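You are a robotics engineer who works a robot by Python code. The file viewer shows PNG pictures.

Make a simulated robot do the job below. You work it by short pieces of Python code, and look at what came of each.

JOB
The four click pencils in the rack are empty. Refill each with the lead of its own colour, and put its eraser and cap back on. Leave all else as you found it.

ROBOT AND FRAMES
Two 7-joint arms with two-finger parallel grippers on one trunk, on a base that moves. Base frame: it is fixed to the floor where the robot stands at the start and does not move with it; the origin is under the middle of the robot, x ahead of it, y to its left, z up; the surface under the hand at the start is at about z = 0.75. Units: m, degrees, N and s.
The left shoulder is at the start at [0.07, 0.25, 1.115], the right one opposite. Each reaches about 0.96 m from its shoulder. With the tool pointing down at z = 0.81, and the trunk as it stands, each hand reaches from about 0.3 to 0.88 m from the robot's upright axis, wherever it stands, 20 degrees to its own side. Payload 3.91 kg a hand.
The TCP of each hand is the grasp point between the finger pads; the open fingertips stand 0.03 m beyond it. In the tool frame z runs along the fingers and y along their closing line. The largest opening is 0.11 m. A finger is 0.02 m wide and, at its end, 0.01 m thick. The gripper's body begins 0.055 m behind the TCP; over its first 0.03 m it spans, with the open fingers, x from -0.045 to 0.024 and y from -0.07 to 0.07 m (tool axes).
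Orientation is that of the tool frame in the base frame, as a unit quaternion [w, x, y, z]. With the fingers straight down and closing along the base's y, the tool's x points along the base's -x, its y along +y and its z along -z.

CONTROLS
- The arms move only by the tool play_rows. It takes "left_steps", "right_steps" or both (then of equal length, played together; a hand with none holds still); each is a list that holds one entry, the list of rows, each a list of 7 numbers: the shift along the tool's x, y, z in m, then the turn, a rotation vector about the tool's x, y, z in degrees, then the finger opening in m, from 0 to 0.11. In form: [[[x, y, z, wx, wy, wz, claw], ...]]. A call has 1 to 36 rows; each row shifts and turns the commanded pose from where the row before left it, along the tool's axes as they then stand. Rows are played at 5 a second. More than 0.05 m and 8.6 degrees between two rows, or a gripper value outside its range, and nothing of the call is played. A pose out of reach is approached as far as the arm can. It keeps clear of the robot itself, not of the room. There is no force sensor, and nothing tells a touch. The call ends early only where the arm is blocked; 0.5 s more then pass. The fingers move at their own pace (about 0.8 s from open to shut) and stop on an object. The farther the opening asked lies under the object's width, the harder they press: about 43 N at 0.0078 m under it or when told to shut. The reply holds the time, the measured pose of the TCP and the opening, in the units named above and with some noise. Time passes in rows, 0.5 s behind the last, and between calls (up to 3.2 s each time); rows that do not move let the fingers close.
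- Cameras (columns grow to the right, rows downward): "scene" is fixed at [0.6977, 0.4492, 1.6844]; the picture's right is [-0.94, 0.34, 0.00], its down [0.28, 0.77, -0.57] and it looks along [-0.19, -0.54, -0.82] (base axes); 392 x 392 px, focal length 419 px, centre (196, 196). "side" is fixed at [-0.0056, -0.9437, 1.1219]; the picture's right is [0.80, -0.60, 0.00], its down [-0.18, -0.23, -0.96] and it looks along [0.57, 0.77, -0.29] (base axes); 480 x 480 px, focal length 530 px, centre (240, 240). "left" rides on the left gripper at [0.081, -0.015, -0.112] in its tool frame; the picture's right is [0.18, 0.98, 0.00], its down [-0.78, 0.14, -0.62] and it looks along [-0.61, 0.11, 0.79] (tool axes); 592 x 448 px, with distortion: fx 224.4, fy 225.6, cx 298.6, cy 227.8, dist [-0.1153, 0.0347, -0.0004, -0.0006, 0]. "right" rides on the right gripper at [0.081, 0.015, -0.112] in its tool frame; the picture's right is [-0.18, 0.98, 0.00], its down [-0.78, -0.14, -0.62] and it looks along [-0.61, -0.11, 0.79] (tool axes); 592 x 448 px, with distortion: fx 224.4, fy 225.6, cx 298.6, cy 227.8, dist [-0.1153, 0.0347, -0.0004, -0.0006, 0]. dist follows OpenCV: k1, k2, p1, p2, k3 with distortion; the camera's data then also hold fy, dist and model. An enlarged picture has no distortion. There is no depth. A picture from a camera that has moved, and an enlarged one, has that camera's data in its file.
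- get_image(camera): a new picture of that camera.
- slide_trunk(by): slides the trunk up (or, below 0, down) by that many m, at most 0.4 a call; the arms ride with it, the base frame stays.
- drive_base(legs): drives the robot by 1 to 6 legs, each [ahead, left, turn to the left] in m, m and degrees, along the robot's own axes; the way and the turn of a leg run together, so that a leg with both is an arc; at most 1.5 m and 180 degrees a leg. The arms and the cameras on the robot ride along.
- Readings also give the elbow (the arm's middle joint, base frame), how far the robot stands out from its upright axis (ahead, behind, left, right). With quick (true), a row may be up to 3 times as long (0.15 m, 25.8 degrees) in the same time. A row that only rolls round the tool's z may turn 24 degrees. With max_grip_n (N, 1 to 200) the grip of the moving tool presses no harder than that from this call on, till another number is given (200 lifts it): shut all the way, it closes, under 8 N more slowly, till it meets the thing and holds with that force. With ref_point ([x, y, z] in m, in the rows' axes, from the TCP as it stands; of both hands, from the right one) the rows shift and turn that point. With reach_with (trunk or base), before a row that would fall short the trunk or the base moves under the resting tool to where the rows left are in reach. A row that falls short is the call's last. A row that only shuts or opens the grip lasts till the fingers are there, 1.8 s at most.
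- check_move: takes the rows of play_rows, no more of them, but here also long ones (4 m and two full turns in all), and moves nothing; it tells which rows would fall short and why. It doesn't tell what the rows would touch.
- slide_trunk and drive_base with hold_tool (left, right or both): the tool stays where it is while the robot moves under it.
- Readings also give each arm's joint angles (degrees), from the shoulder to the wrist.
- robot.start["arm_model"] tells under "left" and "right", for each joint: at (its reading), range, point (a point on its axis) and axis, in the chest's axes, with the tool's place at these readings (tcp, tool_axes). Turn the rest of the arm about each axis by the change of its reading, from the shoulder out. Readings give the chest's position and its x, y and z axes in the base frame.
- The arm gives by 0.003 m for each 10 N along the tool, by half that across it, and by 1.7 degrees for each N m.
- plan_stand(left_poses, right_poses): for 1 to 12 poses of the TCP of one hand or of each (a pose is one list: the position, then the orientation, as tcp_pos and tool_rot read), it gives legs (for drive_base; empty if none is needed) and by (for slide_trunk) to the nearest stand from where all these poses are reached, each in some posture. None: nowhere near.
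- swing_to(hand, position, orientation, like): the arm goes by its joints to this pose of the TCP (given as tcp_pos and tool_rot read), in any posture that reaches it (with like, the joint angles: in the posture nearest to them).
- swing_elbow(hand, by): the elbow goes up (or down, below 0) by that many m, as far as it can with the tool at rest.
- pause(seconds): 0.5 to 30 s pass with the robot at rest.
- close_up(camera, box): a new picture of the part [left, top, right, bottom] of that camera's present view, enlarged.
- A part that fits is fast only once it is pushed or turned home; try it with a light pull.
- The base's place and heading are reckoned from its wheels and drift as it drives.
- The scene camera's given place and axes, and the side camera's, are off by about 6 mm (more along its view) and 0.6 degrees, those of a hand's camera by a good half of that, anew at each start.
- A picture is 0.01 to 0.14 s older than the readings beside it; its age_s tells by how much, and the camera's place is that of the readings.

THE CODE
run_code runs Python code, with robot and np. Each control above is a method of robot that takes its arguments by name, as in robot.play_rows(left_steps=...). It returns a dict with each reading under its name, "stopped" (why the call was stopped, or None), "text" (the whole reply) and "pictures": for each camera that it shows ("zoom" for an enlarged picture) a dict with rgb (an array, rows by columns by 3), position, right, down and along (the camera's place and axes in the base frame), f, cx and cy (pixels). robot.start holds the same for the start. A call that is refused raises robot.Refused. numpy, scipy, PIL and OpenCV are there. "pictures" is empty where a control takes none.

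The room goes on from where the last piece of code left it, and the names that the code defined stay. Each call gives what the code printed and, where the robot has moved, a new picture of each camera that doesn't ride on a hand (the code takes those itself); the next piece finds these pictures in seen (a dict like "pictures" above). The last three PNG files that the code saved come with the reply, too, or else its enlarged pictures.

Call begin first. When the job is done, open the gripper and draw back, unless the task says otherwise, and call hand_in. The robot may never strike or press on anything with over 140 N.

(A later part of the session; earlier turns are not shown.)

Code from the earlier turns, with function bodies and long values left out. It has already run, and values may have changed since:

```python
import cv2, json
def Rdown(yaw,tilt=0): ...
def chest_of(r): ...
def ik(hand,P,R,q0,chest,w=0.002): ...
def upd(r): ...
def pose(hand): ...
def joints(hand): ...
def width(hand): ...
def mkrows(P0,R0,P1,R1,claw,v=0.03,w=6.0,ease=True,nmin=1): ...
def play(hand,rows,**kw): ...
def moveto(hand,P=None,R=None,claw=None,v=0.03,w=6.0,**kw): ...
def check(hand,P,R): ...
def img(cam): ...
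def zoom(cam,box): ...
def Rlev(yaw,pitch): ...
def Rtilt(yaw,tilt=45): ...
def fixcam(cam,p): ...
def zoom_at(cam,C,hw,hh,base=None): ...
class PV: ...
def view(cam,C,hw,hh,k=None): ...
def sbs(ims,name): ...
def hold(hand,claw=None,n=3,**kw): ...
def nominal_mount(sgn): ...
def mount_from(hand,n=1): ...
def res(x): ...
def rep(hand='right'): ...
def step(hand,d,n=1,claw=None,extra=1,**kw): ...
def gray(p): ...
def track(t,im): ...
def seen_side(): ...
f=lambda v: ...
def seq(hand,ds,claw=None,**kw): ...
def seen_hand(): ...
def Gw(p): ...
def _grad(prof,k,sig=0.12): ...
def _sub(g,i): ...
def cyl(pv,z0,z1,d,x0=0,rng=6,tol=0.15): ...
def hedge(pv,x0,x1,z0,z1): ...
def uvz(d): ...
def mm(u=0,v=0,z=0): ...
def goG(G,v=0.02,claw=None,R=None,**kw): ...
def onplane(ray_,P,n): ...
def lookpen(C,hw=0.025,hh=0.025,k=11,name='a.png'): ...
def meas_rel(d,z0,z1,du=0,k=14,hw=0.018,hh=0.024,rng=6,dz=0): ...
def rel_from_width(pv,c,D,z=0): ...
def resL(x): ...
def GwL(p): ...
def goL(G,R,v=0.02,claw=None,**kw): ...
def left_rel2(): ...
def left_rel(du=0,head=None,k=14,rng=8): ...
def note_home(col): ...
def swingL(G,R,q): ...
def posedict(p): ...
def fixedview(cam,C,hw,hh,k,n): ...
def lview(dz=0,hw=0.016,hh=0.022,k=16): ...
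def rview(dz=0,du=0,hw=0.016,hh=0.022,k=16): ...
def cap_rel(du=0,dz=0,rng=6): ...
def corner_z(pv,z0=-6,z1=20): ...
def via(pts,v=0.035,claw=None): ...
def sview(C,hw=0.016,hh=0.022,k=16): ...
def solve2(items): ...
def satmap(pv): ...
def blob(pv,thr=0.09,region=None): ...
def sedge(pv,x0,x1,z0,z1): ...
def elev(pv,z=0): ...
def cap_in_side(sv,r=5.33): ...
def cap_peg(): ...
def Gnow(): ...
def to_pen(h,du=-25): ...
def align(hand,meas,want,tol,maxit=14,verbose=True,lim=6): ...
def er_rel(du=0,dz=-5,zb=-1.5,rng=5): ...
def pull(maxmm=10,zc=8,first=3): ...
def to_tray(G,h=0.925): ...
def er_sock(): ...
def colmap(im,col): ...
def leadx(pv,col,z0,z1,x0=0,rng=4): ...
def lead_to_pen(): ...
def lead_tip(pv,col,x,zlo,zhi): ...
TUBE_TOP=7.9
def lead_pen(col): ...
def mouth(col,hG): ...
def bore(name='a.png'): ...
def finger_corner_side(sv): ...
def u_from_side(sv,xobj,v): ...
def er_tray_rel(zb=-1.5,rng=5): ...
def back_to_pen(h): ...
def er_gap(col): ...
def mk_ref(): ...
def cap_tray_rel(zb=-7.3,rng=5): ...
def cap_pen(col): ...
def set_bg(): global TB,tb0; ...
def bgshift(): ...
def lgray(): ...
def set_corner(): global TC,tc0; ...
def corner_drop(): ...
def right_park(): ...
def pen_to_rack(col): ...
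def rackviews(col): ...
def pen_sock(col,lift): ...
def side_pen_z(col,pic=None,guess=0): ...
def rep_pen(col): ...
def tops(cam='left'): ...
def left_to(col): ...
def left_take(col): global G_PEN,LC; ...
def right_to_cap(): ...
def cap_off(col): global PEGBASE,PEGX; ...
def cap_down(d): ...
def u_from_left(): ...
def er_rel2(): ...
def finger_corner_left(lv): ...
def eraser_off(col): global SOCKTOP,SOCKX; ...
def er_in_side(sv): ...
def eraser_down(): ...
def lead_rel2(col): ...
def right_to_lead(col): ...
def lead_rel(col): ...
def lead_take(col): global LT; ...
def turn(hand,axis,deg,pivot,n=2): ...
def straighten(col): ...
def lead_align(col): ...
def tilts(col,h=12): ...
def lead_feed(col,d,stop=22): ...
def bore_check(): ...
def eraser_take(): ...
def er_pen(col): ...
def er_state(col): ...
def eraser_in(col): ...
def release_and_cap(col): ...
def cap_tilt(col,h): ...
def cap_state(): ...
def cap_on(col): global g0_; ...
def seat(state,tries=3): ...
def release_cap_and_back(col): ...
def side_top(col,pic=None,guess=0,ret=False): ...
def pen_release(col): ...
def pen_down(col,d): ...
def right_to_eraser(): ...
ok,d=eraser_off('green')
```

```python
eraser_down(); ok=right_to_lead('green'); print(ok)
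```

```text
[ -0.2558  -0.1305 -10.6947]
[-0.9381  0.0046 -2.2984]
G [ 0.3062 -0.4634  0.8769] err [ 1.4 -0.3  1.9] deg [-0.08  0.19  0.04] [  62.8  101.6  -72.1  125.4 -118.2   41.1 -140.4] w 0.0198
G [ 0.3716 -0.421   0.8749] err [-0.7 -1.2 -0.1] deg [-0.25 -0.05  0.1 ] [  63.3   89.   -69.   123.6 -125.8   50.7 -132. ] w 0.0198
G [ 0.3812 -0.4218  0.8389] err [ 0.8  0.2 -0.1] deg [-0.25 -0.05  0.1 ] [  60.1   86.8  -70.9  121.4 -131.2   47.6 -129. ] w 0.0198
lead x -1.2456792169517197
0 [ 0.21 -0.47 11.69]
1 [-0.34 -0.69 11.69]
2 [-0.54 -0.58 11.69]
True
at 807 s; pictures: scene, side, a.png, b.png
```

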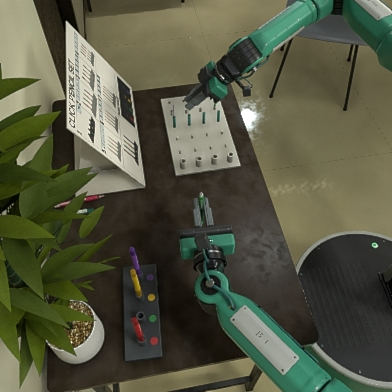

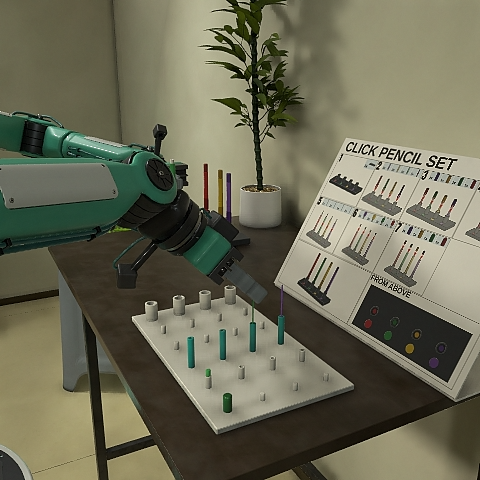

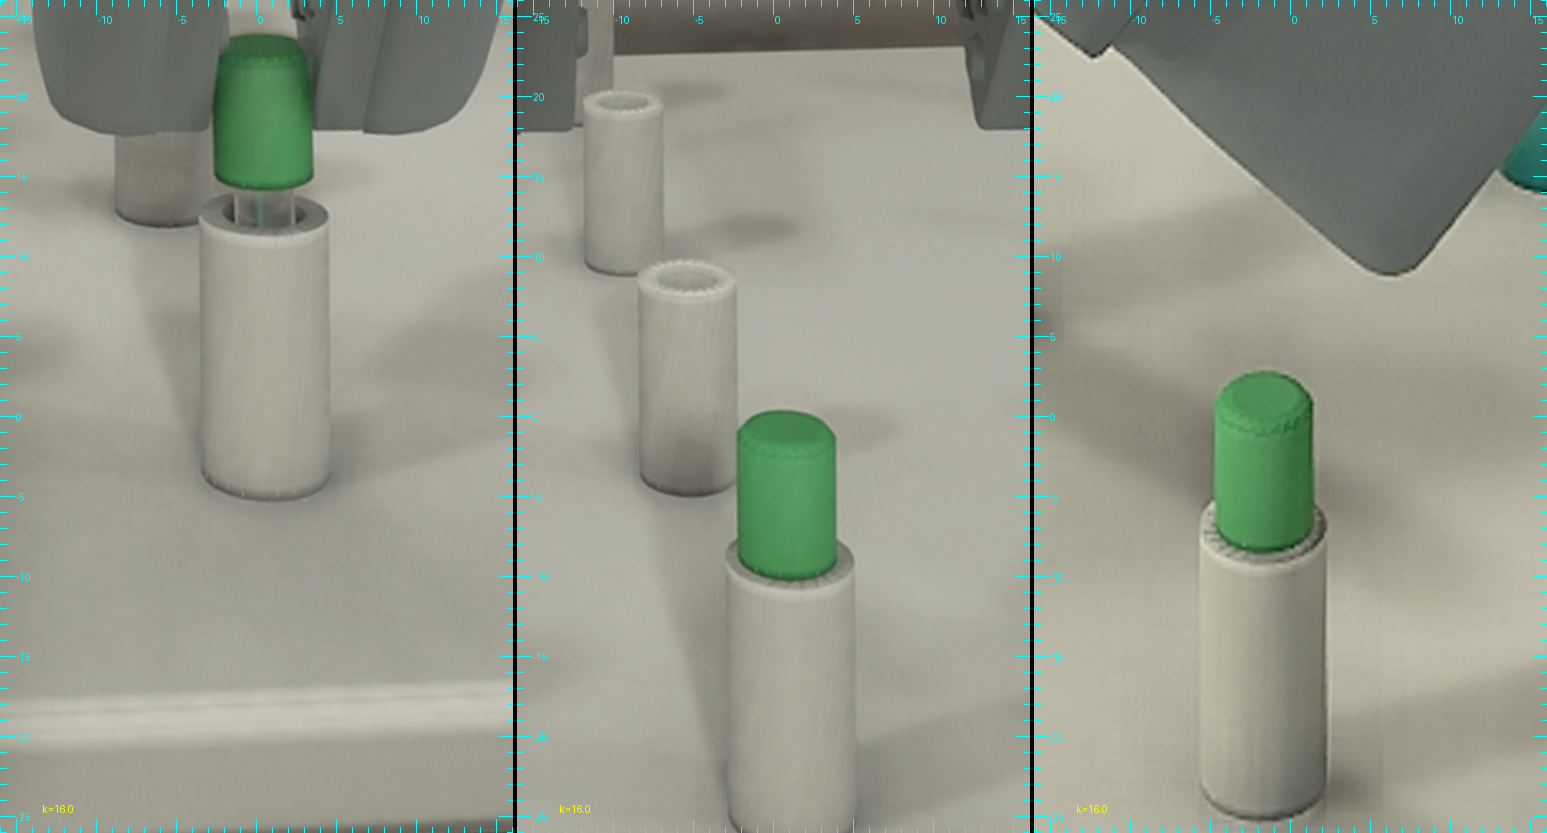

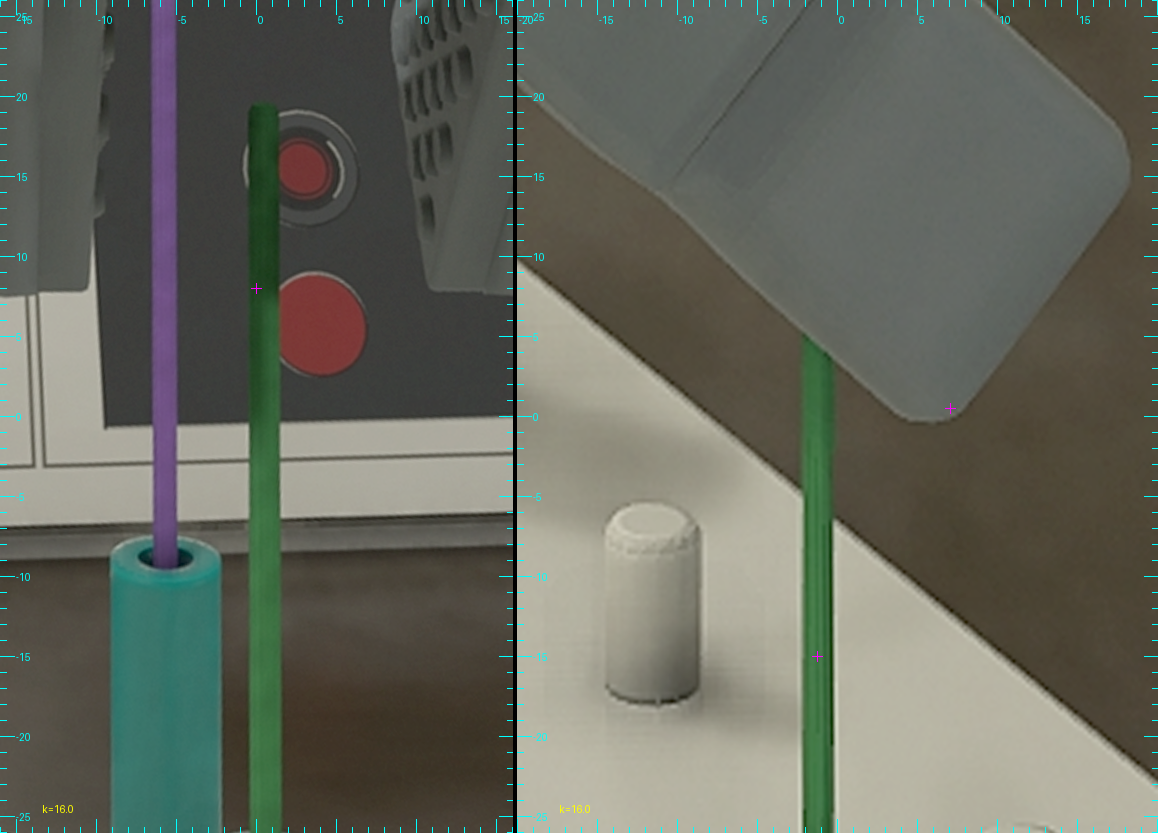

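```python
r=lead_take('green')
print(r)
```

```text
width 0.0006
hangs 79.125
G [ 0.4023 -0.4255  0.9822] err [0.8 1.7 2.2] deg [0.17 0.11 0.01] [  73.6   83.1  -60.9  118.1 -112.5   65.5 -141.4] w 0.0006
G [ 0.5085 -0.0623  1.0658] err [ 1.6 -1.9 -2.8] deg [-0.09 -0.33 -0.07] [  93.6   28.4  -69.3  113.  -124.7  101.8 -105.4] w 0.0006
G [ 0.5145 -0.0293  1.0593] err [0.  1.5 0.7] deg [-0.11  0.04 -0.22] [  95.9   24.5  -73.5  111.1 -123.9  100.7 -101.4] w 0.0006
None
at 823 s; pictures: scene, side, a.png
```

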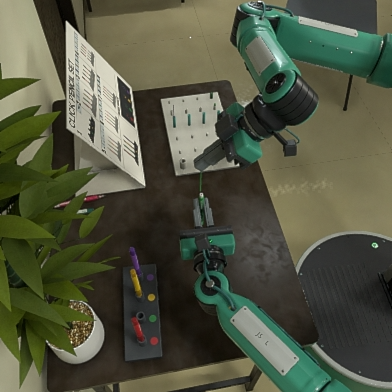

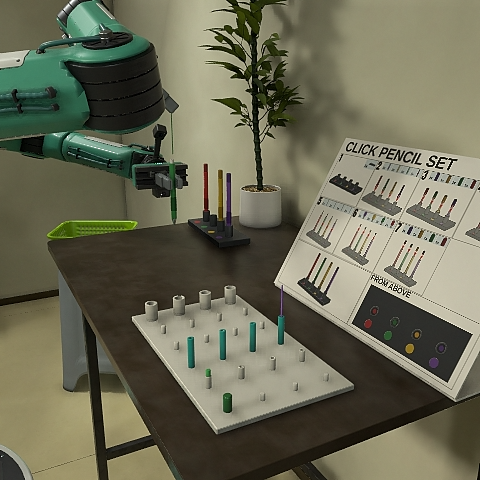

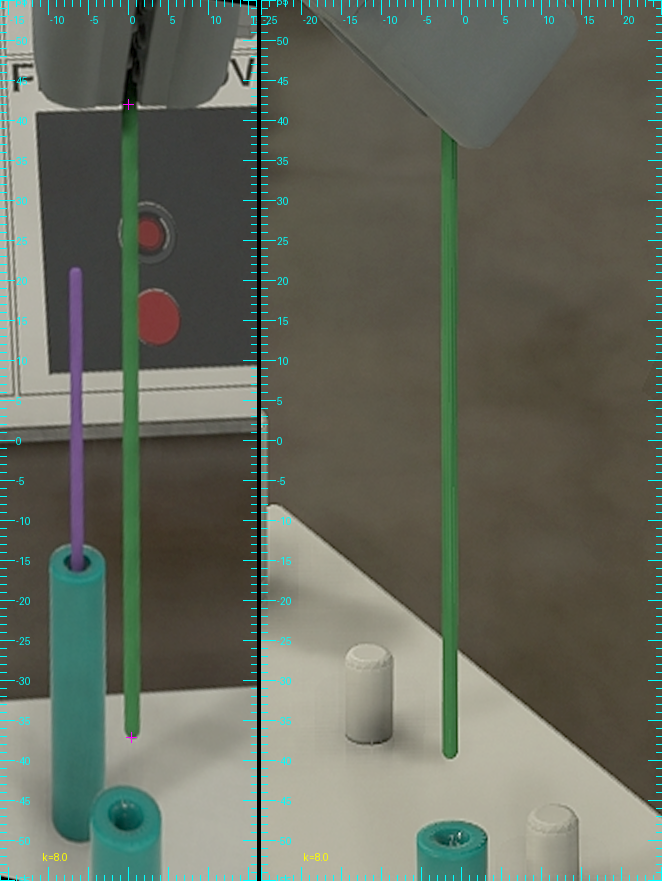

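```python
print(straighten('green'))
ok,d=lead_align('green'); print(ok,d)
```

```text
pencil left-view tilt 0.57
tilts [-0.27 -0.35  0.09  0.2 ]
None
[-1.7433  1.0713 -9.9125] (np.float64(-0.45734108427066644), np.float64(7.123831634476149), np.float64(654.5512905947085)) 0.42005977403903927
0 [-0.51  0.02 -5.16]
1 [-0.49  0.54 -4.41]
2 [-0.11 -0.32 -3.29]
True [-0.112  -0.322  -3.2875]
at 826 s; pictures: scene, side, a.png
```

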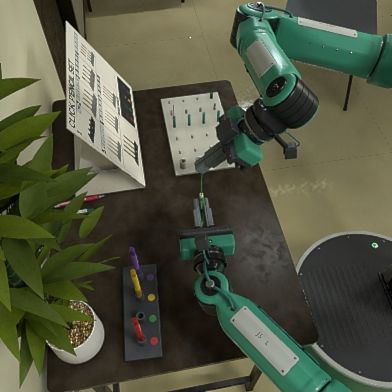

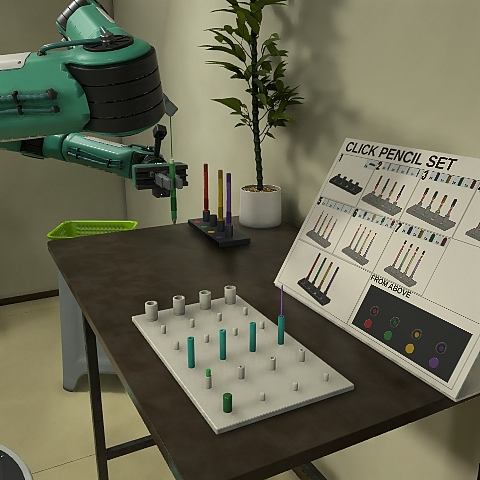

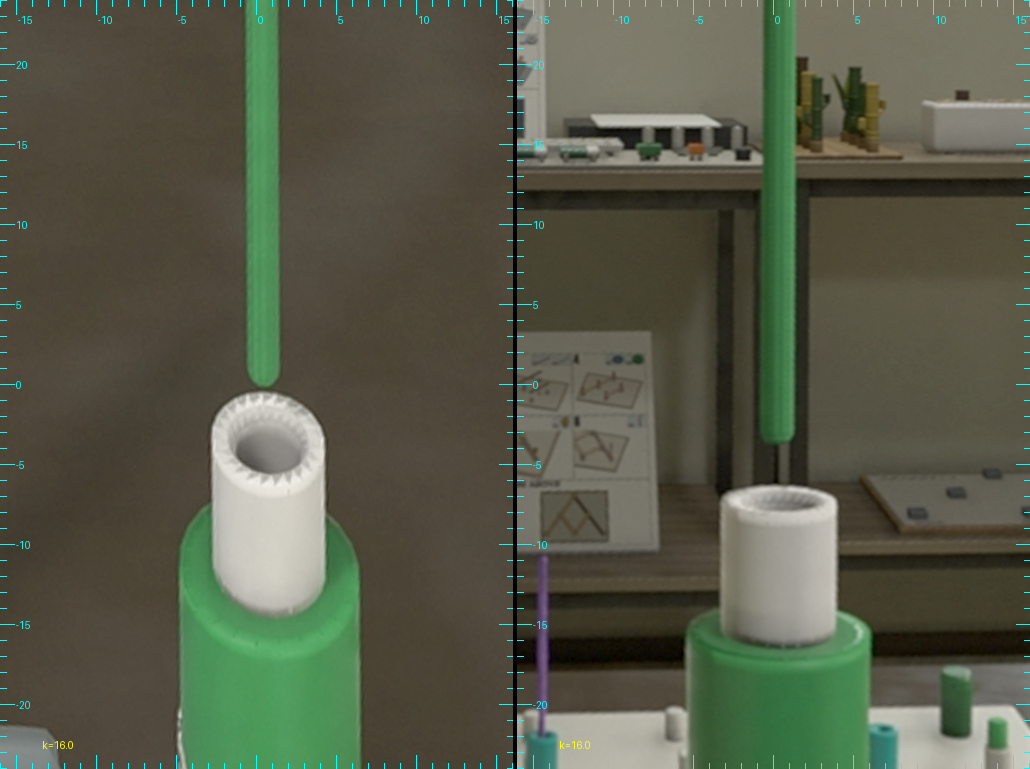

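```python
print(lead_feed('green',d))
```

```text
75.4 [ 0.17  0.59 74.63] 0.39
64.6 [-0.58 -0.55 66.58] 0.29
56.6 [-0.21 -0.12 56.01] 0.35
46.0 [-0.63  0.02 45.84] 0.29
35.8 [-0.81  0.36 34.97] 0.21
25.0 [ 0.23  0.45 25.17] 0.15
22.0 [ 0.02  0.5  21.63] 0.17
True
at 840 s; pictures: scene, side, b.png, c.png
```

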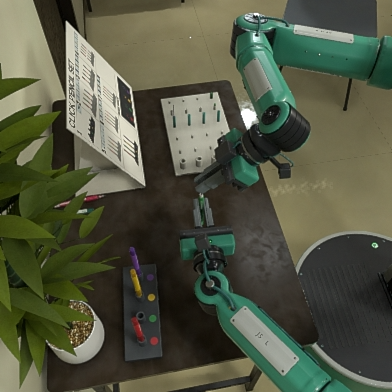

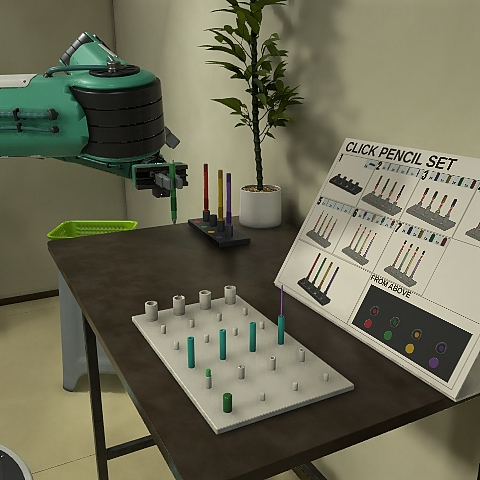

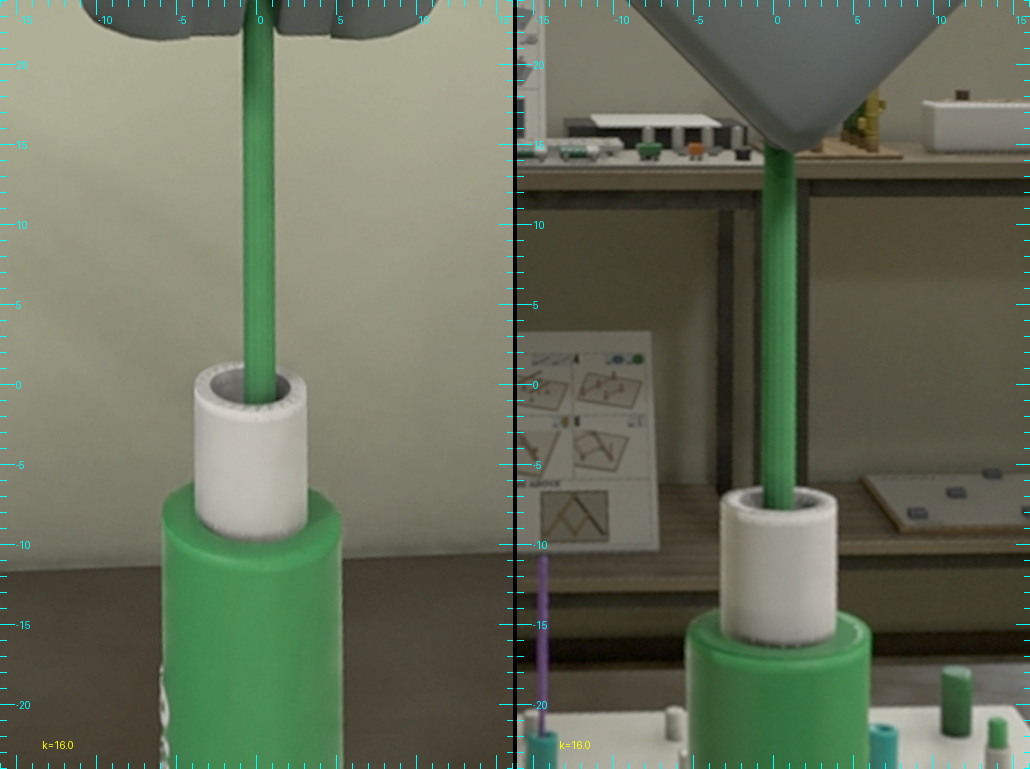

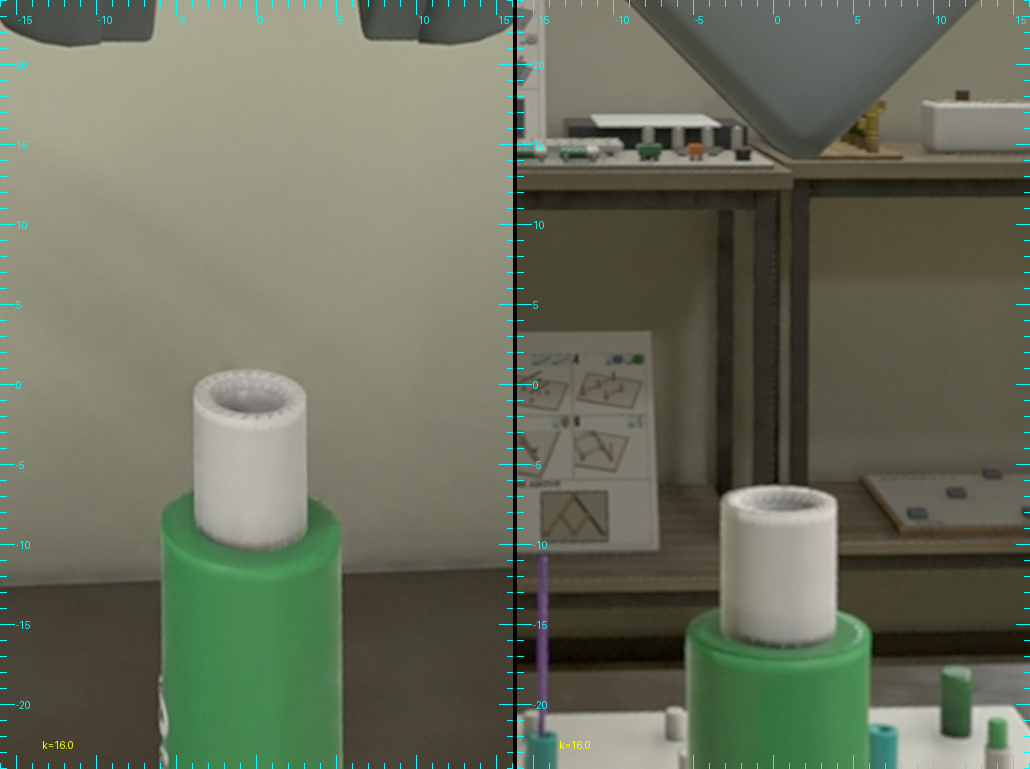

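```python
print(bore_check()); print(eraser_take())
```

```text
right at [ 0.6058 -0.0668  1.0327] err mm [ 0.7  0.4 -0.5] deg [-0.13 -0.07 -0.13] w 0.0114
right at [ 0.4892 -0.0675  1.0544] err mm [-0.8 -1.2 -0.6] deg [-0.04 -0.08  0.19] w 0.0236
None
G [ 0.3057 -0.4629  0.924 ] err [ 1.2  2.2 -1. ] deg [0.01 0.03 0.08] [  76.4  101.6  -74.9  125.6 -109.6   49.8 -146.8] w 0.0236
G [ 0.3016 -0.4639  0.7962] err [-2.6  0.3 -0.8] deg [0.12 0.01 0.12] [  67.6   98.3  -90.2  122.8 -135.8   32.8 -129.1] w 0.0236
G [ 0.3058 -0.4661  0.7825] err [ 2.1 -0.9  1.5] deg [ 0.19  0.01 -0.35] [  66.8   96.9  -91.5  121.4 -139.1   31.9 -126. ] w 0.0236
[-2.0128  1.9267 -5.7357]
0 [-2.24  0.18 -2.93]
1 [-1.53 -0.64 -2.27]
2 [-0.14  0.2  -1.97]
3 [-1.32 -1.19 -1.51]
4 [-1.86 -0.31 -1.35]
width 0.0046
G [ 0.3025 -0.4618  0.9237] err [-2.3  1.1 -1.3] deg [-0.05  0.03 -0.07] [  71.2  102.1  -71.4  125.9 -110.4   48.1 -145.5] w 0.0046
G [ 0.5082 -0.0632  0.9943] err [ 1.5 -3.  -0.2] deg [-0.05  0.03 -0.07] [  87.8   30.5  -74.9  116.7 -131.    97.4 -101.6] w 0.0046
G [ 0.5135 -0.0287  0.985 ] err [-1.1  1.8  0.5] deg [-0.05  0.03 -0.07] [  87.6   25.7  -76.6  114.6 -132.6   98.3  -99. ] w 0.0046
None
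at 871 s; pictures: scene, side, a.png, b.png
```

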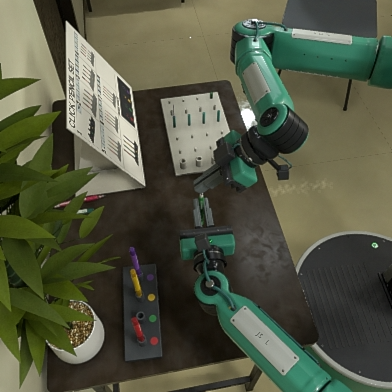

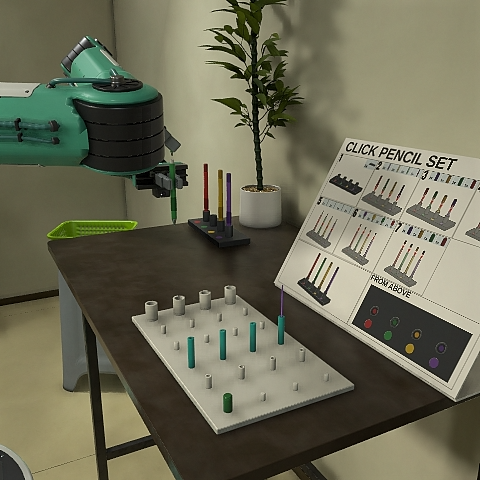

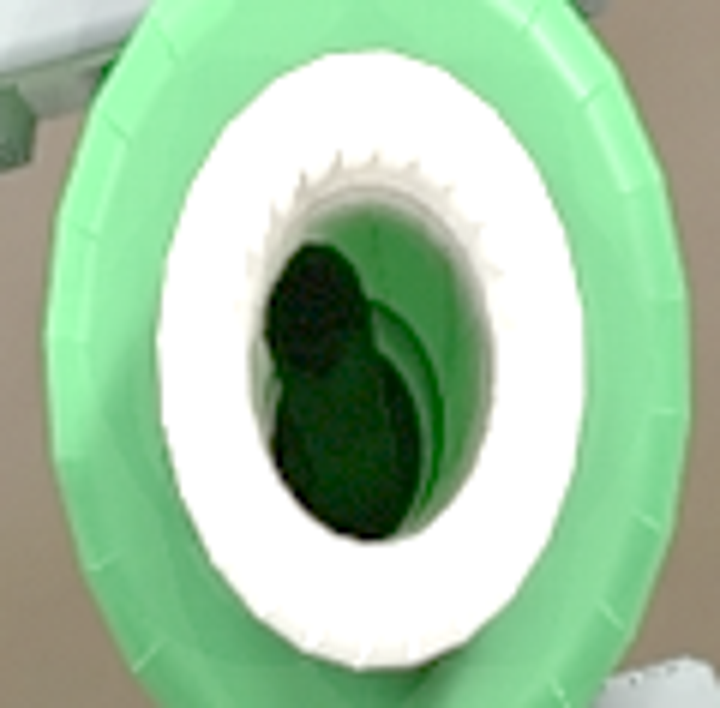

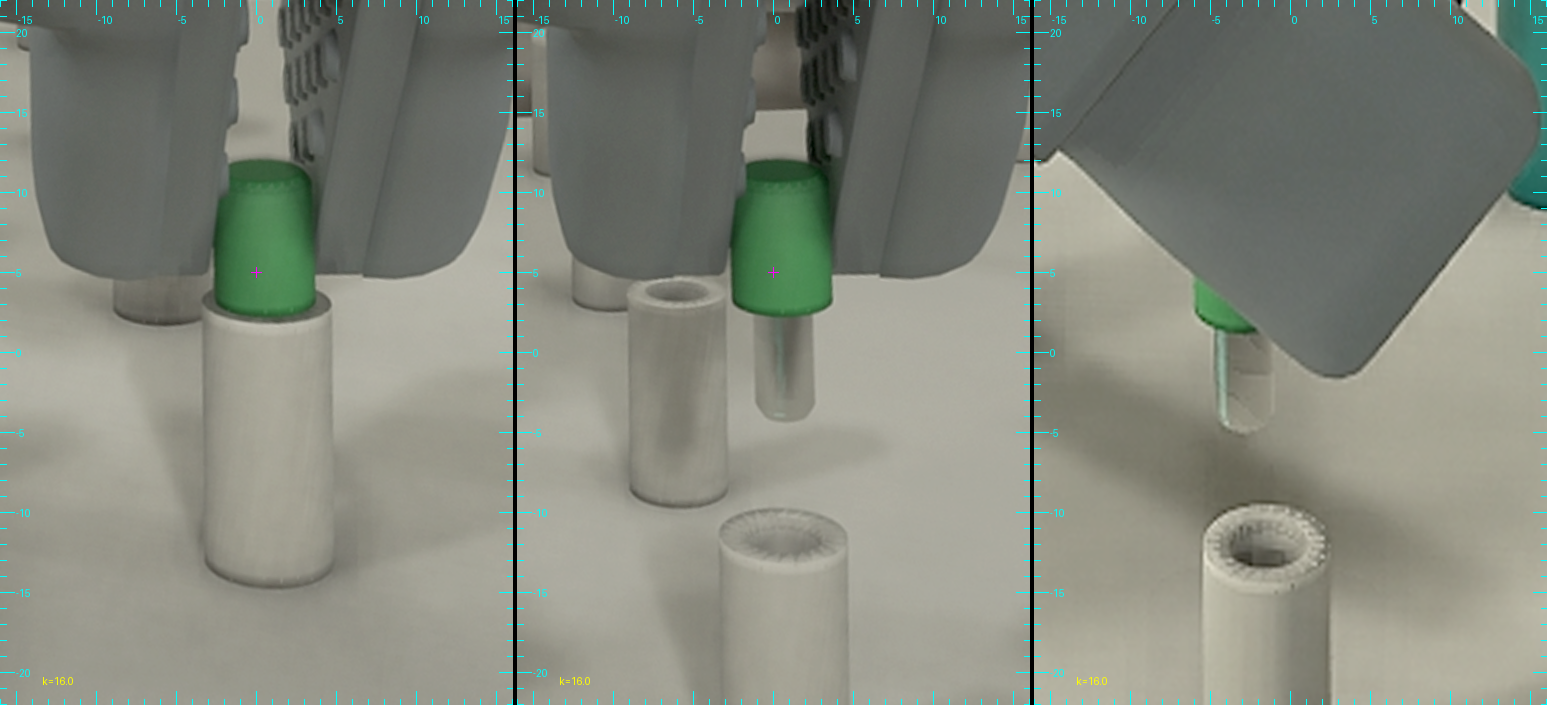

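```python
print(er_pen('green'))
```

```text
(array([  0.3582,   2.2891, -14.5045]), (<PV object at 0x7f3487d65b50>, <PV object at 0x7f3487d669f0>, (np.float64(-2.5), np.float64(3.625), (np.float64(0.49762622914081334), np.float64(3.8082523650069824), np.float64(159.45488970865145)), np.float64(7.0625)), (np.float64(-1.796047451351777), np.float64(7.107026183228665), np.float64(202.48140141392335)), np.float64(0.5315053923369177)))
at 871 s; pictures: 2195_zoom.png, 2196_zoom.png
```

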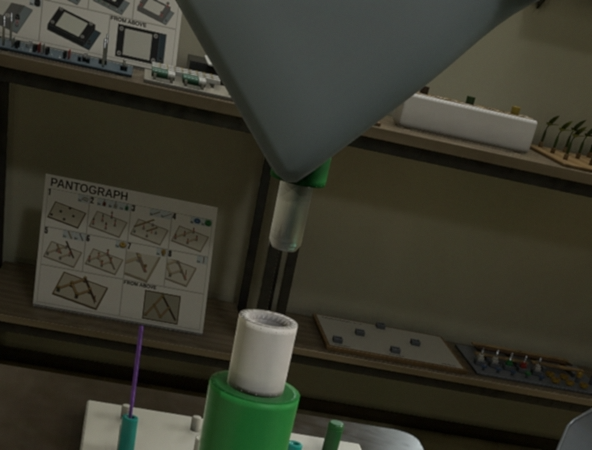

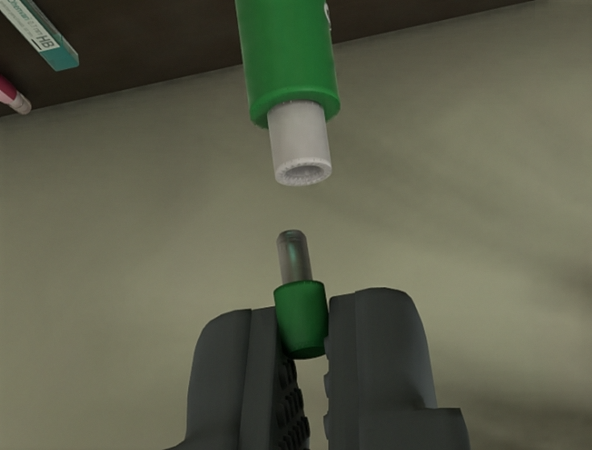

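```python
print(eraser_in('green'))
```

```text
0 [  0.36   2.29 -14.5 ]
1 [ 1.   -0.1  -9.55]
2 [-0.04 -0.18 -9.49]
[ 1.2404 -0.3631 -2.9987]
Traceback (most recent call last):
  File "code117", line 1, in <module>
    print(eraser_in('green'))
          ~~~~~~~~~^^^^^^^^^
  File "code100", line 40, in eraser_in
    assert d[2]>-5.6 and np.abs(d[:2]).max()<0.9
           ^^^^^^^^^^^^^^^^^^^^^^^^^^^^^^^^^^^^^
AssertionError
at 874 s; pictures: scene, side, a.png
```

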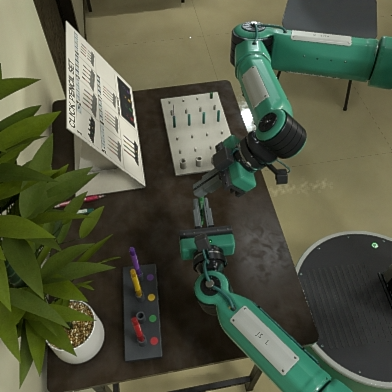

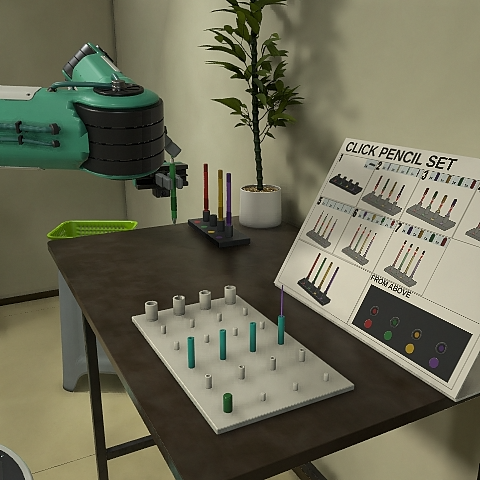

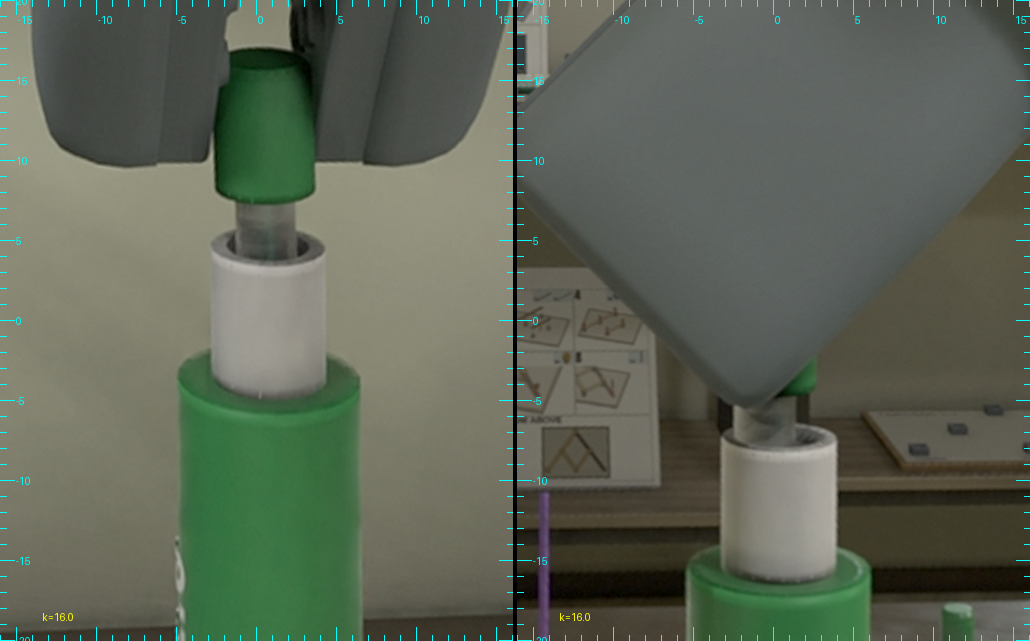

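```python
for i in range(3):
    d,(rv,lv,*info)=er_pen('green'); print(d,info)
    if np.abs(d[:2]).max()<0.5: break
    step('right',mm(0.6*d[0],0.6*d[1],0),n=1)
sbs([rv.draw(),lv.draw()],'a.png')
```

```text
[ 1.272  -0.3657 -2.9987] [(np.float64(0.625), np.float64(2.625), (np.float64(1.625), 0, 0), np.float64(-4.6875)), (np.float64(0.7479025690610008), np.float64(7.19469076545438), np.float64(75.23929847116821)), np.float64(0.529168054631576)]
[ 1.0748 -0.224  -2.8151] [(np.float64(0.375), np.float64(2.4375), (np.float64(1.40625), 0, 0), np.float64(-4.875)), (np.float64(0.6261966671087364), np.float64(7.208297256502911), np.float64(72.5007355254662)), np.float64(0.5259530807495487)]
[ 0.9505 -0.342  -2.9987] [(np.float64(0.1875), np.float64(2.375), (np.float64(1.28125), 0, 0), np.float64(-4.6875)), (np.float64(0.7554609723347063), np.float64(7.210602181183672), np.float64(80.27172776751048)), np.float64(0.523270180564591)]
at 876 s; pictures: scene, side, a.png
```

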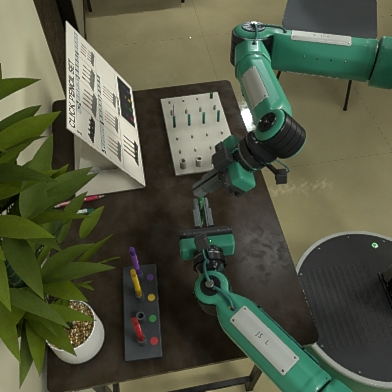

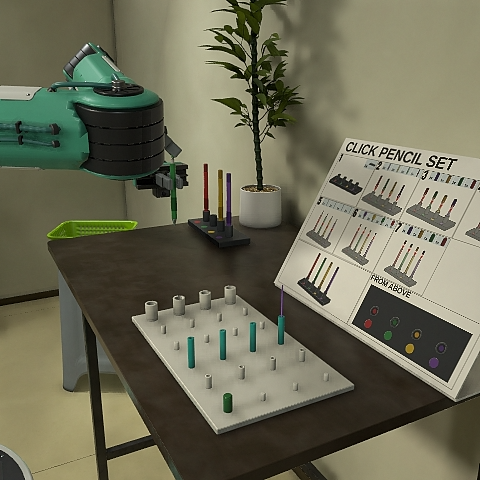

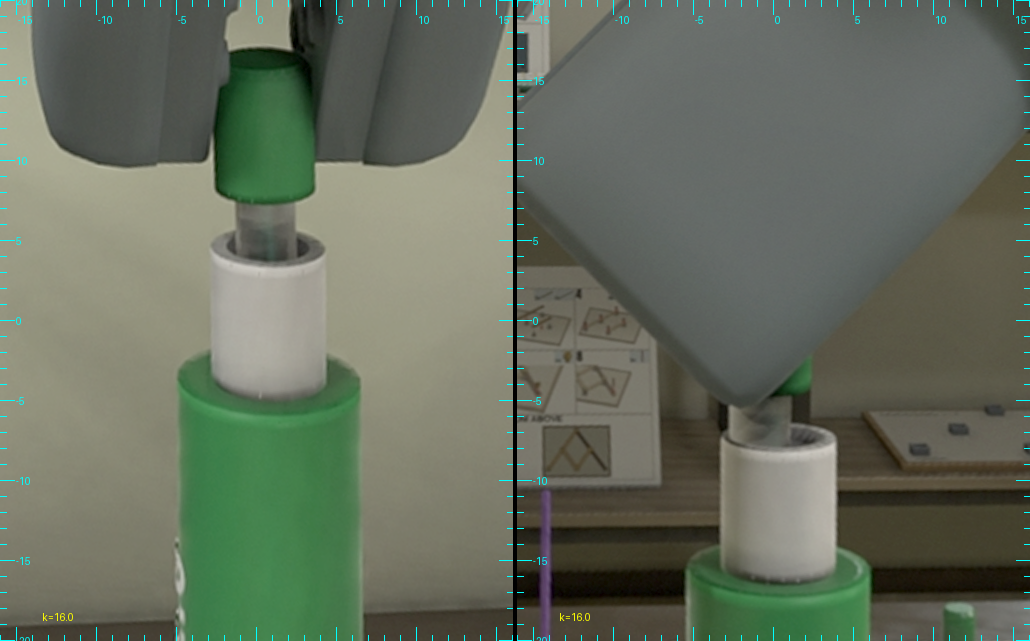

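```python
def er_pen(col):
    lv=lview(15,hh=0.02); tx=cyl(lv,-13.5,-11,7.2,rng=1.5,tol=0.06)[0]
    cm=cv2.GaussianBlur(colmap(lv.im,col),(0,0),1.2); ref=np.median(cm[lv.zs<-17.5][:,np.abs(lv.xs-tx)<4])
    reg=((lv.zs>-8.6)&(lv.zs<14))[:,None]&(np.abs(lv.xs)<7)[None,:]
    m=(cm>0.5*ref)&reg; m=cv2.morphologyEx(m.astype(np.uint8),cv2.MORPH_OPEN,np.ones((5,5),np.uint8))>0
    zf=lv.zs[m.any(1)].min(); xs=lv.xs[m[lv.zs<zf+2.8].any(0)]
    if xs.max()-xs.min()>5.6: cands=[(xs.min()+xs.max())/2]
    else: cands=[xs.max()-3.1,xs.min()+3.1]
    if zf>-3.5:
        st=max((cyl(lv,max(zf-5,-6),zf-1.5,3.8,x0=c_,rng=0.6,tol=0.06) for c_ in cands),key=lambda s:s[2])
    else:
        st=(min(cands,key=lambda c_:abs(c_-tx)),0,0)
    h=zf+15+2.6*elev(lv,zf)-TUBE_TOP
    rv=rview(-10,0,hh=0.02); xr=cyl(rv,8.4,9.4,6.2,x0=0.25,rng=1.0,tol=0.06)[0]; zc=8-h
    c=cyl(rv,zc-6.5,zc-3,7.15,x0=xr,rng=4,tol=0.06)
    d=solve2([(rv,xr,c[0]),(lv,st[0],tx)])
    return np.array([d[0],d[1],-h]),(rv,lv,(xs.min(),xs.max(),st,zf,tx),c,xr)
step('right',mm(-2.0,0.3,0),n=2)
for i in range(4):
    d,(rv,lv,*info)=er_pen('green'); print(d,info)
    if np.abs(d[:2]).max()<0.35: break
    step('right',mm(0.7*d[0],0.7*d[1],0),n=1)
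sbs([rv.draw(),lv.draw()],'a.png')
```

```text
[-0.8465 -0.3238 -3.3047] [(np.float64(0.375), np.float64(2.5625), (np.float64(-0.5375000000000001), 0, 0), np.float64(-4.375), np.float64(0.28369000863910543)), (np.float64(0.9481276839544712), np.float64(7.212212729095739), np.float64(78.38059543365522)), np.float64(0.5260460755167635)]
[ 0.1138  0.0151 -3.4271] [(np.float64(1.4375), np.float64(3.5), (np.float64(0.3999999999999999), 0, 0), np.float64(-4.25), np.float64(0.2874762158232187)), (np.float64(0.4957882632872668), np.float64(7.1557598480003275), np.float64(86.65730969642125)), np.float64(0.5239309305197004)]
at 877 s; pictures: scene, side, a.png
```

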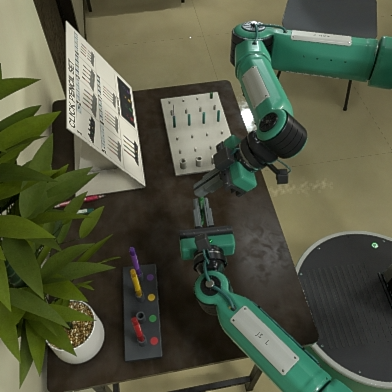

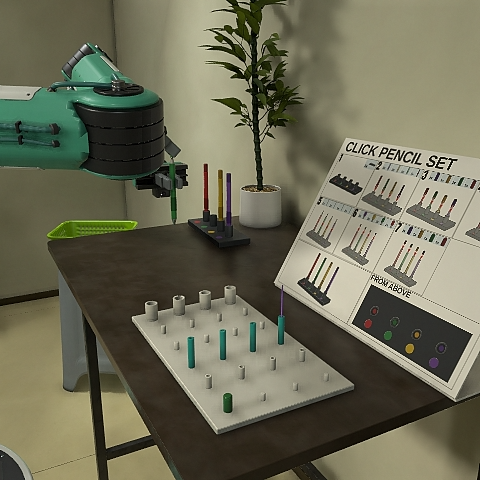

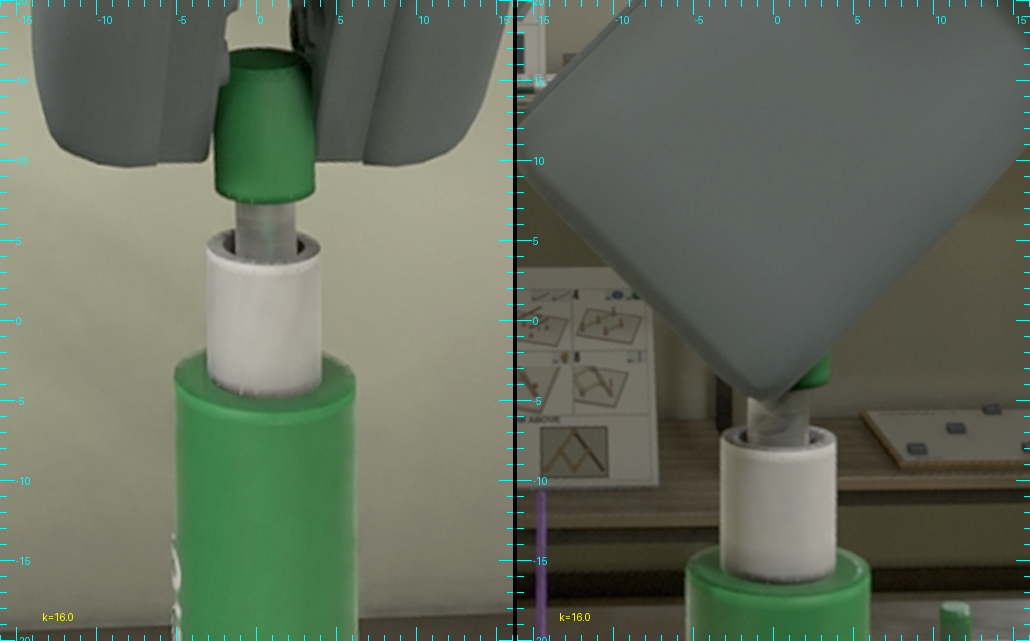

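```python
col='green'
set_bg()
ok=seat(lambda:er_state(col),tries=1); print(ok)
sbs([rview(-10,0,hh=0.02).draw(),lview(15,hh=0.02).draw()],'b.png')
```

```text
start [0.11 0.02 3.7  0.  ]
  down [-0.03 -0.18  2.67  0.05]
  down [ 0.08  0.39  1.52 -0.01]
  down [ 0.11  0.08  0.26 -0.08]
  down [ 0.1  -0.07  0.07 -0.08]
  down [ 0.16 -0.07  0.08 -0.36]
  down [ 0.08 -0.31  0.05 -0.3 ]
  down [ 0.09 -0.06  0.07 -0.64]
  up   [ 0.1  -0.06  0.07 -0.47]
  up   [ 0.1  -0.07  0.07 -0.2 ]
  up   [ 0.1  -0.07  0.07 -0.16]
  up   [ 0.11 -0.07  0.09 -0.23]
  up   [ 0.11 -0.06  0.11 -0.22]
  up   [ 0.11 -0.07  0.1   0.03]
  up   [-0.31  0.16  3.41  0.03]
 not caught
False
at 885 s; pictures: scene, side, b.png
```

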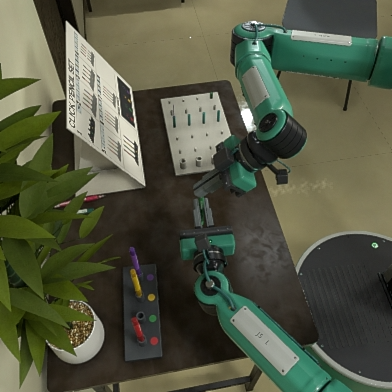

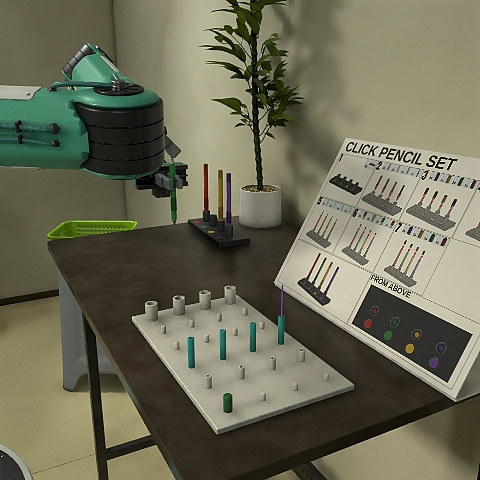

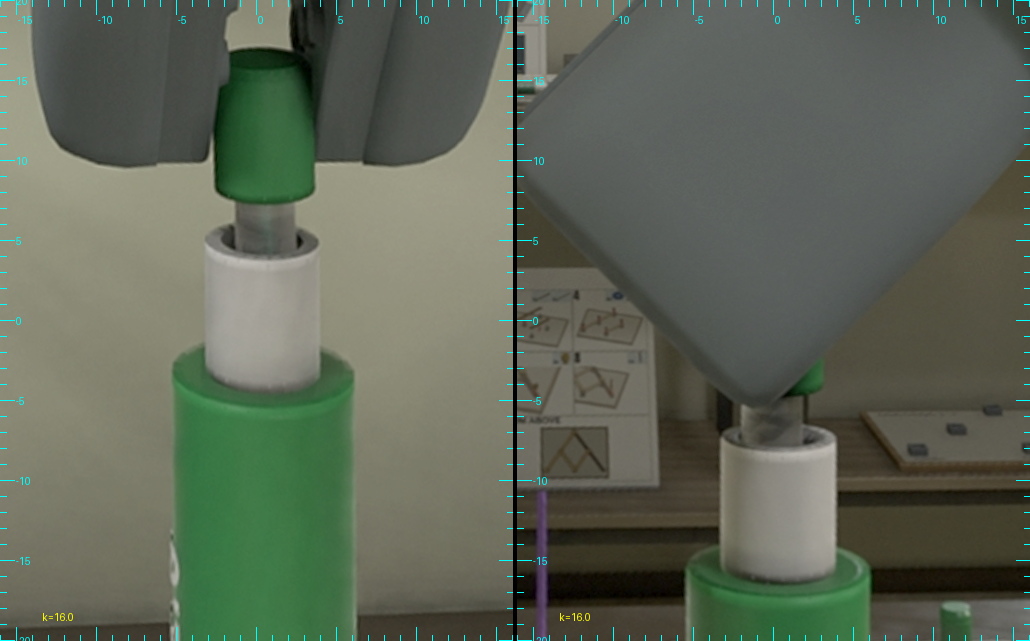

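```python
def seat2(state,g_home=0.25,pull=1.7):
    c=state(); print(' start',c); z=0; zc=None
    for i in range(14):
        lat=np.clip(np.nan_to_num(c[:2]),-0.6,0.6); lat=np.where(np.abs(lat)>0.12,lat,0)
        gprev=c[2]
        step('right',mm(0.4*lat[0],0.4*lat[1],-1.2),n=1); z-=1.2; c=state(); print('  down',round(z,1),c)
        if zc is None and c[2]<g_home: zc=z+1.2-min(max(gprev,0),1.2)
        if c[3]<-0.62 or (zc is not None and z<zc-5.5): break
    if zc is None: return False
    gmin=c[2]; print('contact at',zc)
    while z<zc+pull-0.05:
        s=min(1.0,zc+pull-z); step('right',mm(0,0,s),n=1); z+=s; c=state(); print('  up',round(z-zc,1),c)
        if c[2]>gmin+0.5: return False
    step('right',mm(0,0,-pull-0.5),n=2); print('  rest',state())
    return True
ok=seat2(lambda:er_state('green')); print(ok)
sbs([rview(-10,0,hh=0.02).draw(),lview(15,hh=0.02).draw()],'b.png')
```

```text
start [-0.32  0.16  3.4   0.03]
  down -1.2 [-0.11  0.41  1.67 -0.1 ]
  down -2.4 [-0.14  0.11  0.23  0.01]
  down -3.6 [-0.27  0.01  0.18 -0.01]
  down -4.8 [-0.31 -0.46  0.13 -0.07]
  down -6.0 [-0.36 -0.24  0.08 -0.21]
  down -7.2 [-0.36 -0.32  0.08 -0.51]
  down -8.4 [-0.37 -0.31  0.1  -0.64]
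contact at -2.4
  up -5.0 [-0.31 -0.3   0.1  -0.57]
  up -4.0 [-0.25 -0.25  0.04 -0.41]
  up -3.0 [-0.05 -0.06 -0.   -0.25]
  up -2.0 [ 0.22  0.15 -0.02 -0.19]
  up -1.0 [ 0.36  0.34 -0.03 -0.11]
  up -0.0 [ 0.42  0.33 -0.03  0.03]
  up 1.0 [0.3  0.49 0.93 0.04]
False
at 892 s; pictures: scene, side, b.png
```

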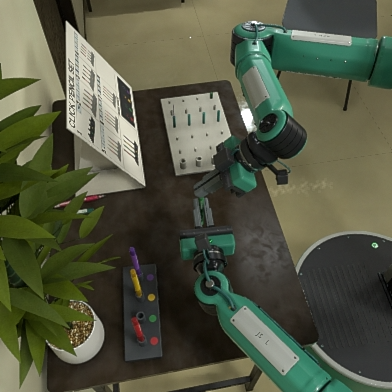

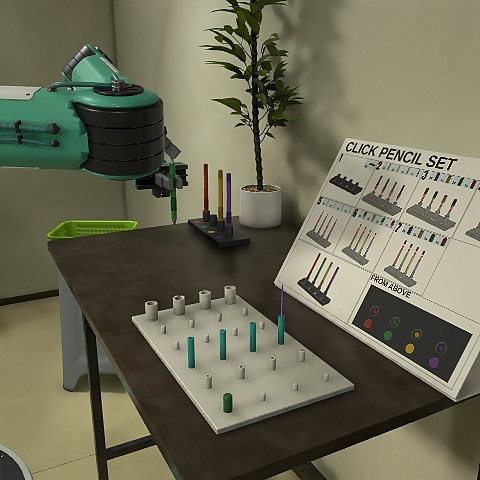

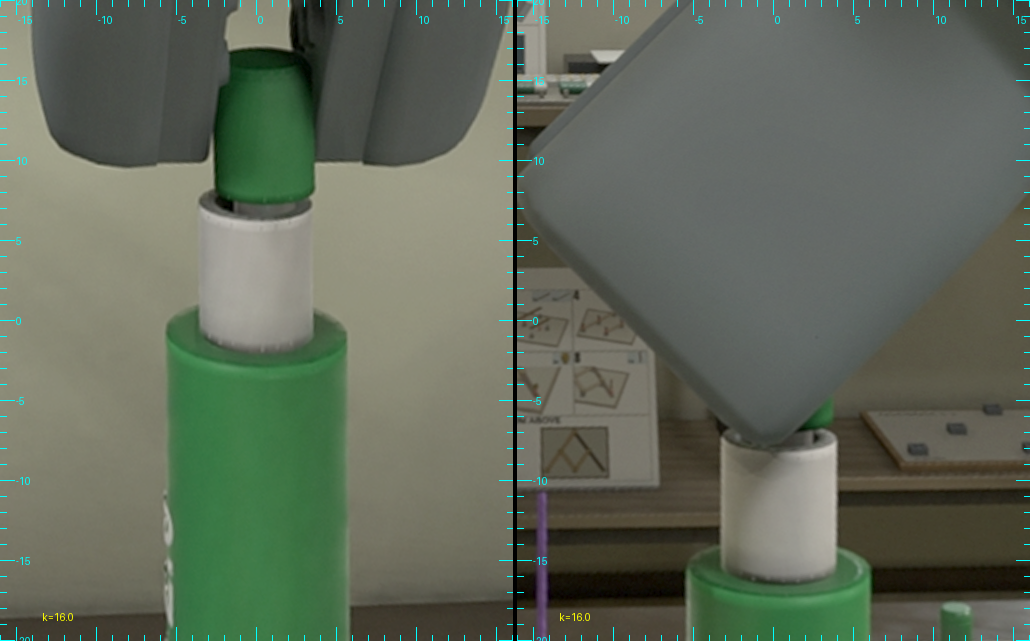

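```python
for t in range(3):
    for i in range(3):
        c=er_state('green')
        if np.abs(c[:2]).max()<0.25: break
        step('right',mm(0.7*c[0],0.7*c[1],0),n=1)
    ok=seat2(lambda:er_state('green')); print(ok)
    if ok: break
sbs([rview(-10,0,hh=0.02).draw(),lview(15,hh=0.02).draw()],'b.png')
```

```text
start [ 0.13 -0.16  1.62  0.05]
  down -1.2 [0.1  0.23 0.08 0.04]
  down -2.4 [ 0.51  0.02 -0.05 -0.02]
  down -3.6 [ 0.77  0.04 -0.53 -0.3 ]
  down -4.8 [ 0.79  0.31 -0.54 -0.19]
  down -6.0 [ 0.66  0.29 -0.56 -0.33]
  down -7.2 [ 0.25 -0.3  -0.03 -0.61]
contact at -1.2
  up -5.0 [-0.06 -0.41  0.02 -0.38]
  up -4.0 [-0.38 -0.51  0.06 -0.33]
  up -3.0 [-0.62 -0.45  0.21 -0.28]
  up -2.0 [-0.63 -0.49  0.17 -0.03]
  up -1.0 [-0.63 -0.53  0.16 -0.09]
  up -0.0 [-0.56 -0.45  0.17 -0.06]
  up 1.0 [-0.82 -0.55  0.41  0.15]
  up 1.7 [-0.77  0.03  2.09  0.02]
False
 start [-0.15  0.08  2.05  0.05]
  down -1.2 [-0.14  0.25  0.86  0.04]
  down -2.4 [-0.16 -0.03  0.14  0.  ]
  down -3.6 [-0.37 -0.31  0.08 -0.16]
  down -4.8 [-0.27 -0.53 -0.02 -0.15]
  down -6.0 [ 0.5  -0.87 -0.63 -0.44]
  down -7.2 [ 0.59 -0.62 -0.67 -0.6 ]
  down -8.4 [ 0.58 -0.77 -0.67 -0.86]
contact at -2.06
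  up -5.3 [ 0.54 -0.41 -0.6  -0.54]
  up -4.3 [ 0.54 -0.39 -0.61 -0.5 ]
  up -3.3 [ 0.54 -0.38 -0.53 -0.41]
  up -2.3 [ 0.43 -0.28 -0.08 -0.42]
False
 start [ 0.04  0.22  0.03 -0.4 ]
  down -1.2 [-0.33  0.3   0.11 -0.28]
  down -2.4 [-0.39  0.29  0.14 -0.47]
  down -3.6 [-0.4   0.23  0.15 -0.46]
  down -4.8 [-0.44  0.48  0.17 -0.54]
  down -6.0 [-0.5  -0.24  0.14 -0.47]
contact at -0.03
  up -5.0 [-0.45 -0.29  0.16 -0.39]
  up -4.0 [-0.51 -0.31  0.15 -0.38]
  up -3.0 [-0.57 -0.33  0.21 -0.36]
  up -2.0 [-0.59 -0.55  0.19 -0.25]
  up -1.0 [-0.46 -0.38  0.15 -0.07]
  up 0.0 [ 0.2  -0.65 -0.07 -0.27]
  up 1.0 [ 0.45 -0.52 -0.48 -0.07]
  up 1.7 [ 0.45 -0.66 -0.43 -0.15]
  rest [ 0.48 -0.32 -0.42 -0.44]
True
at 917 s; pictures: scene, side, b.png
```

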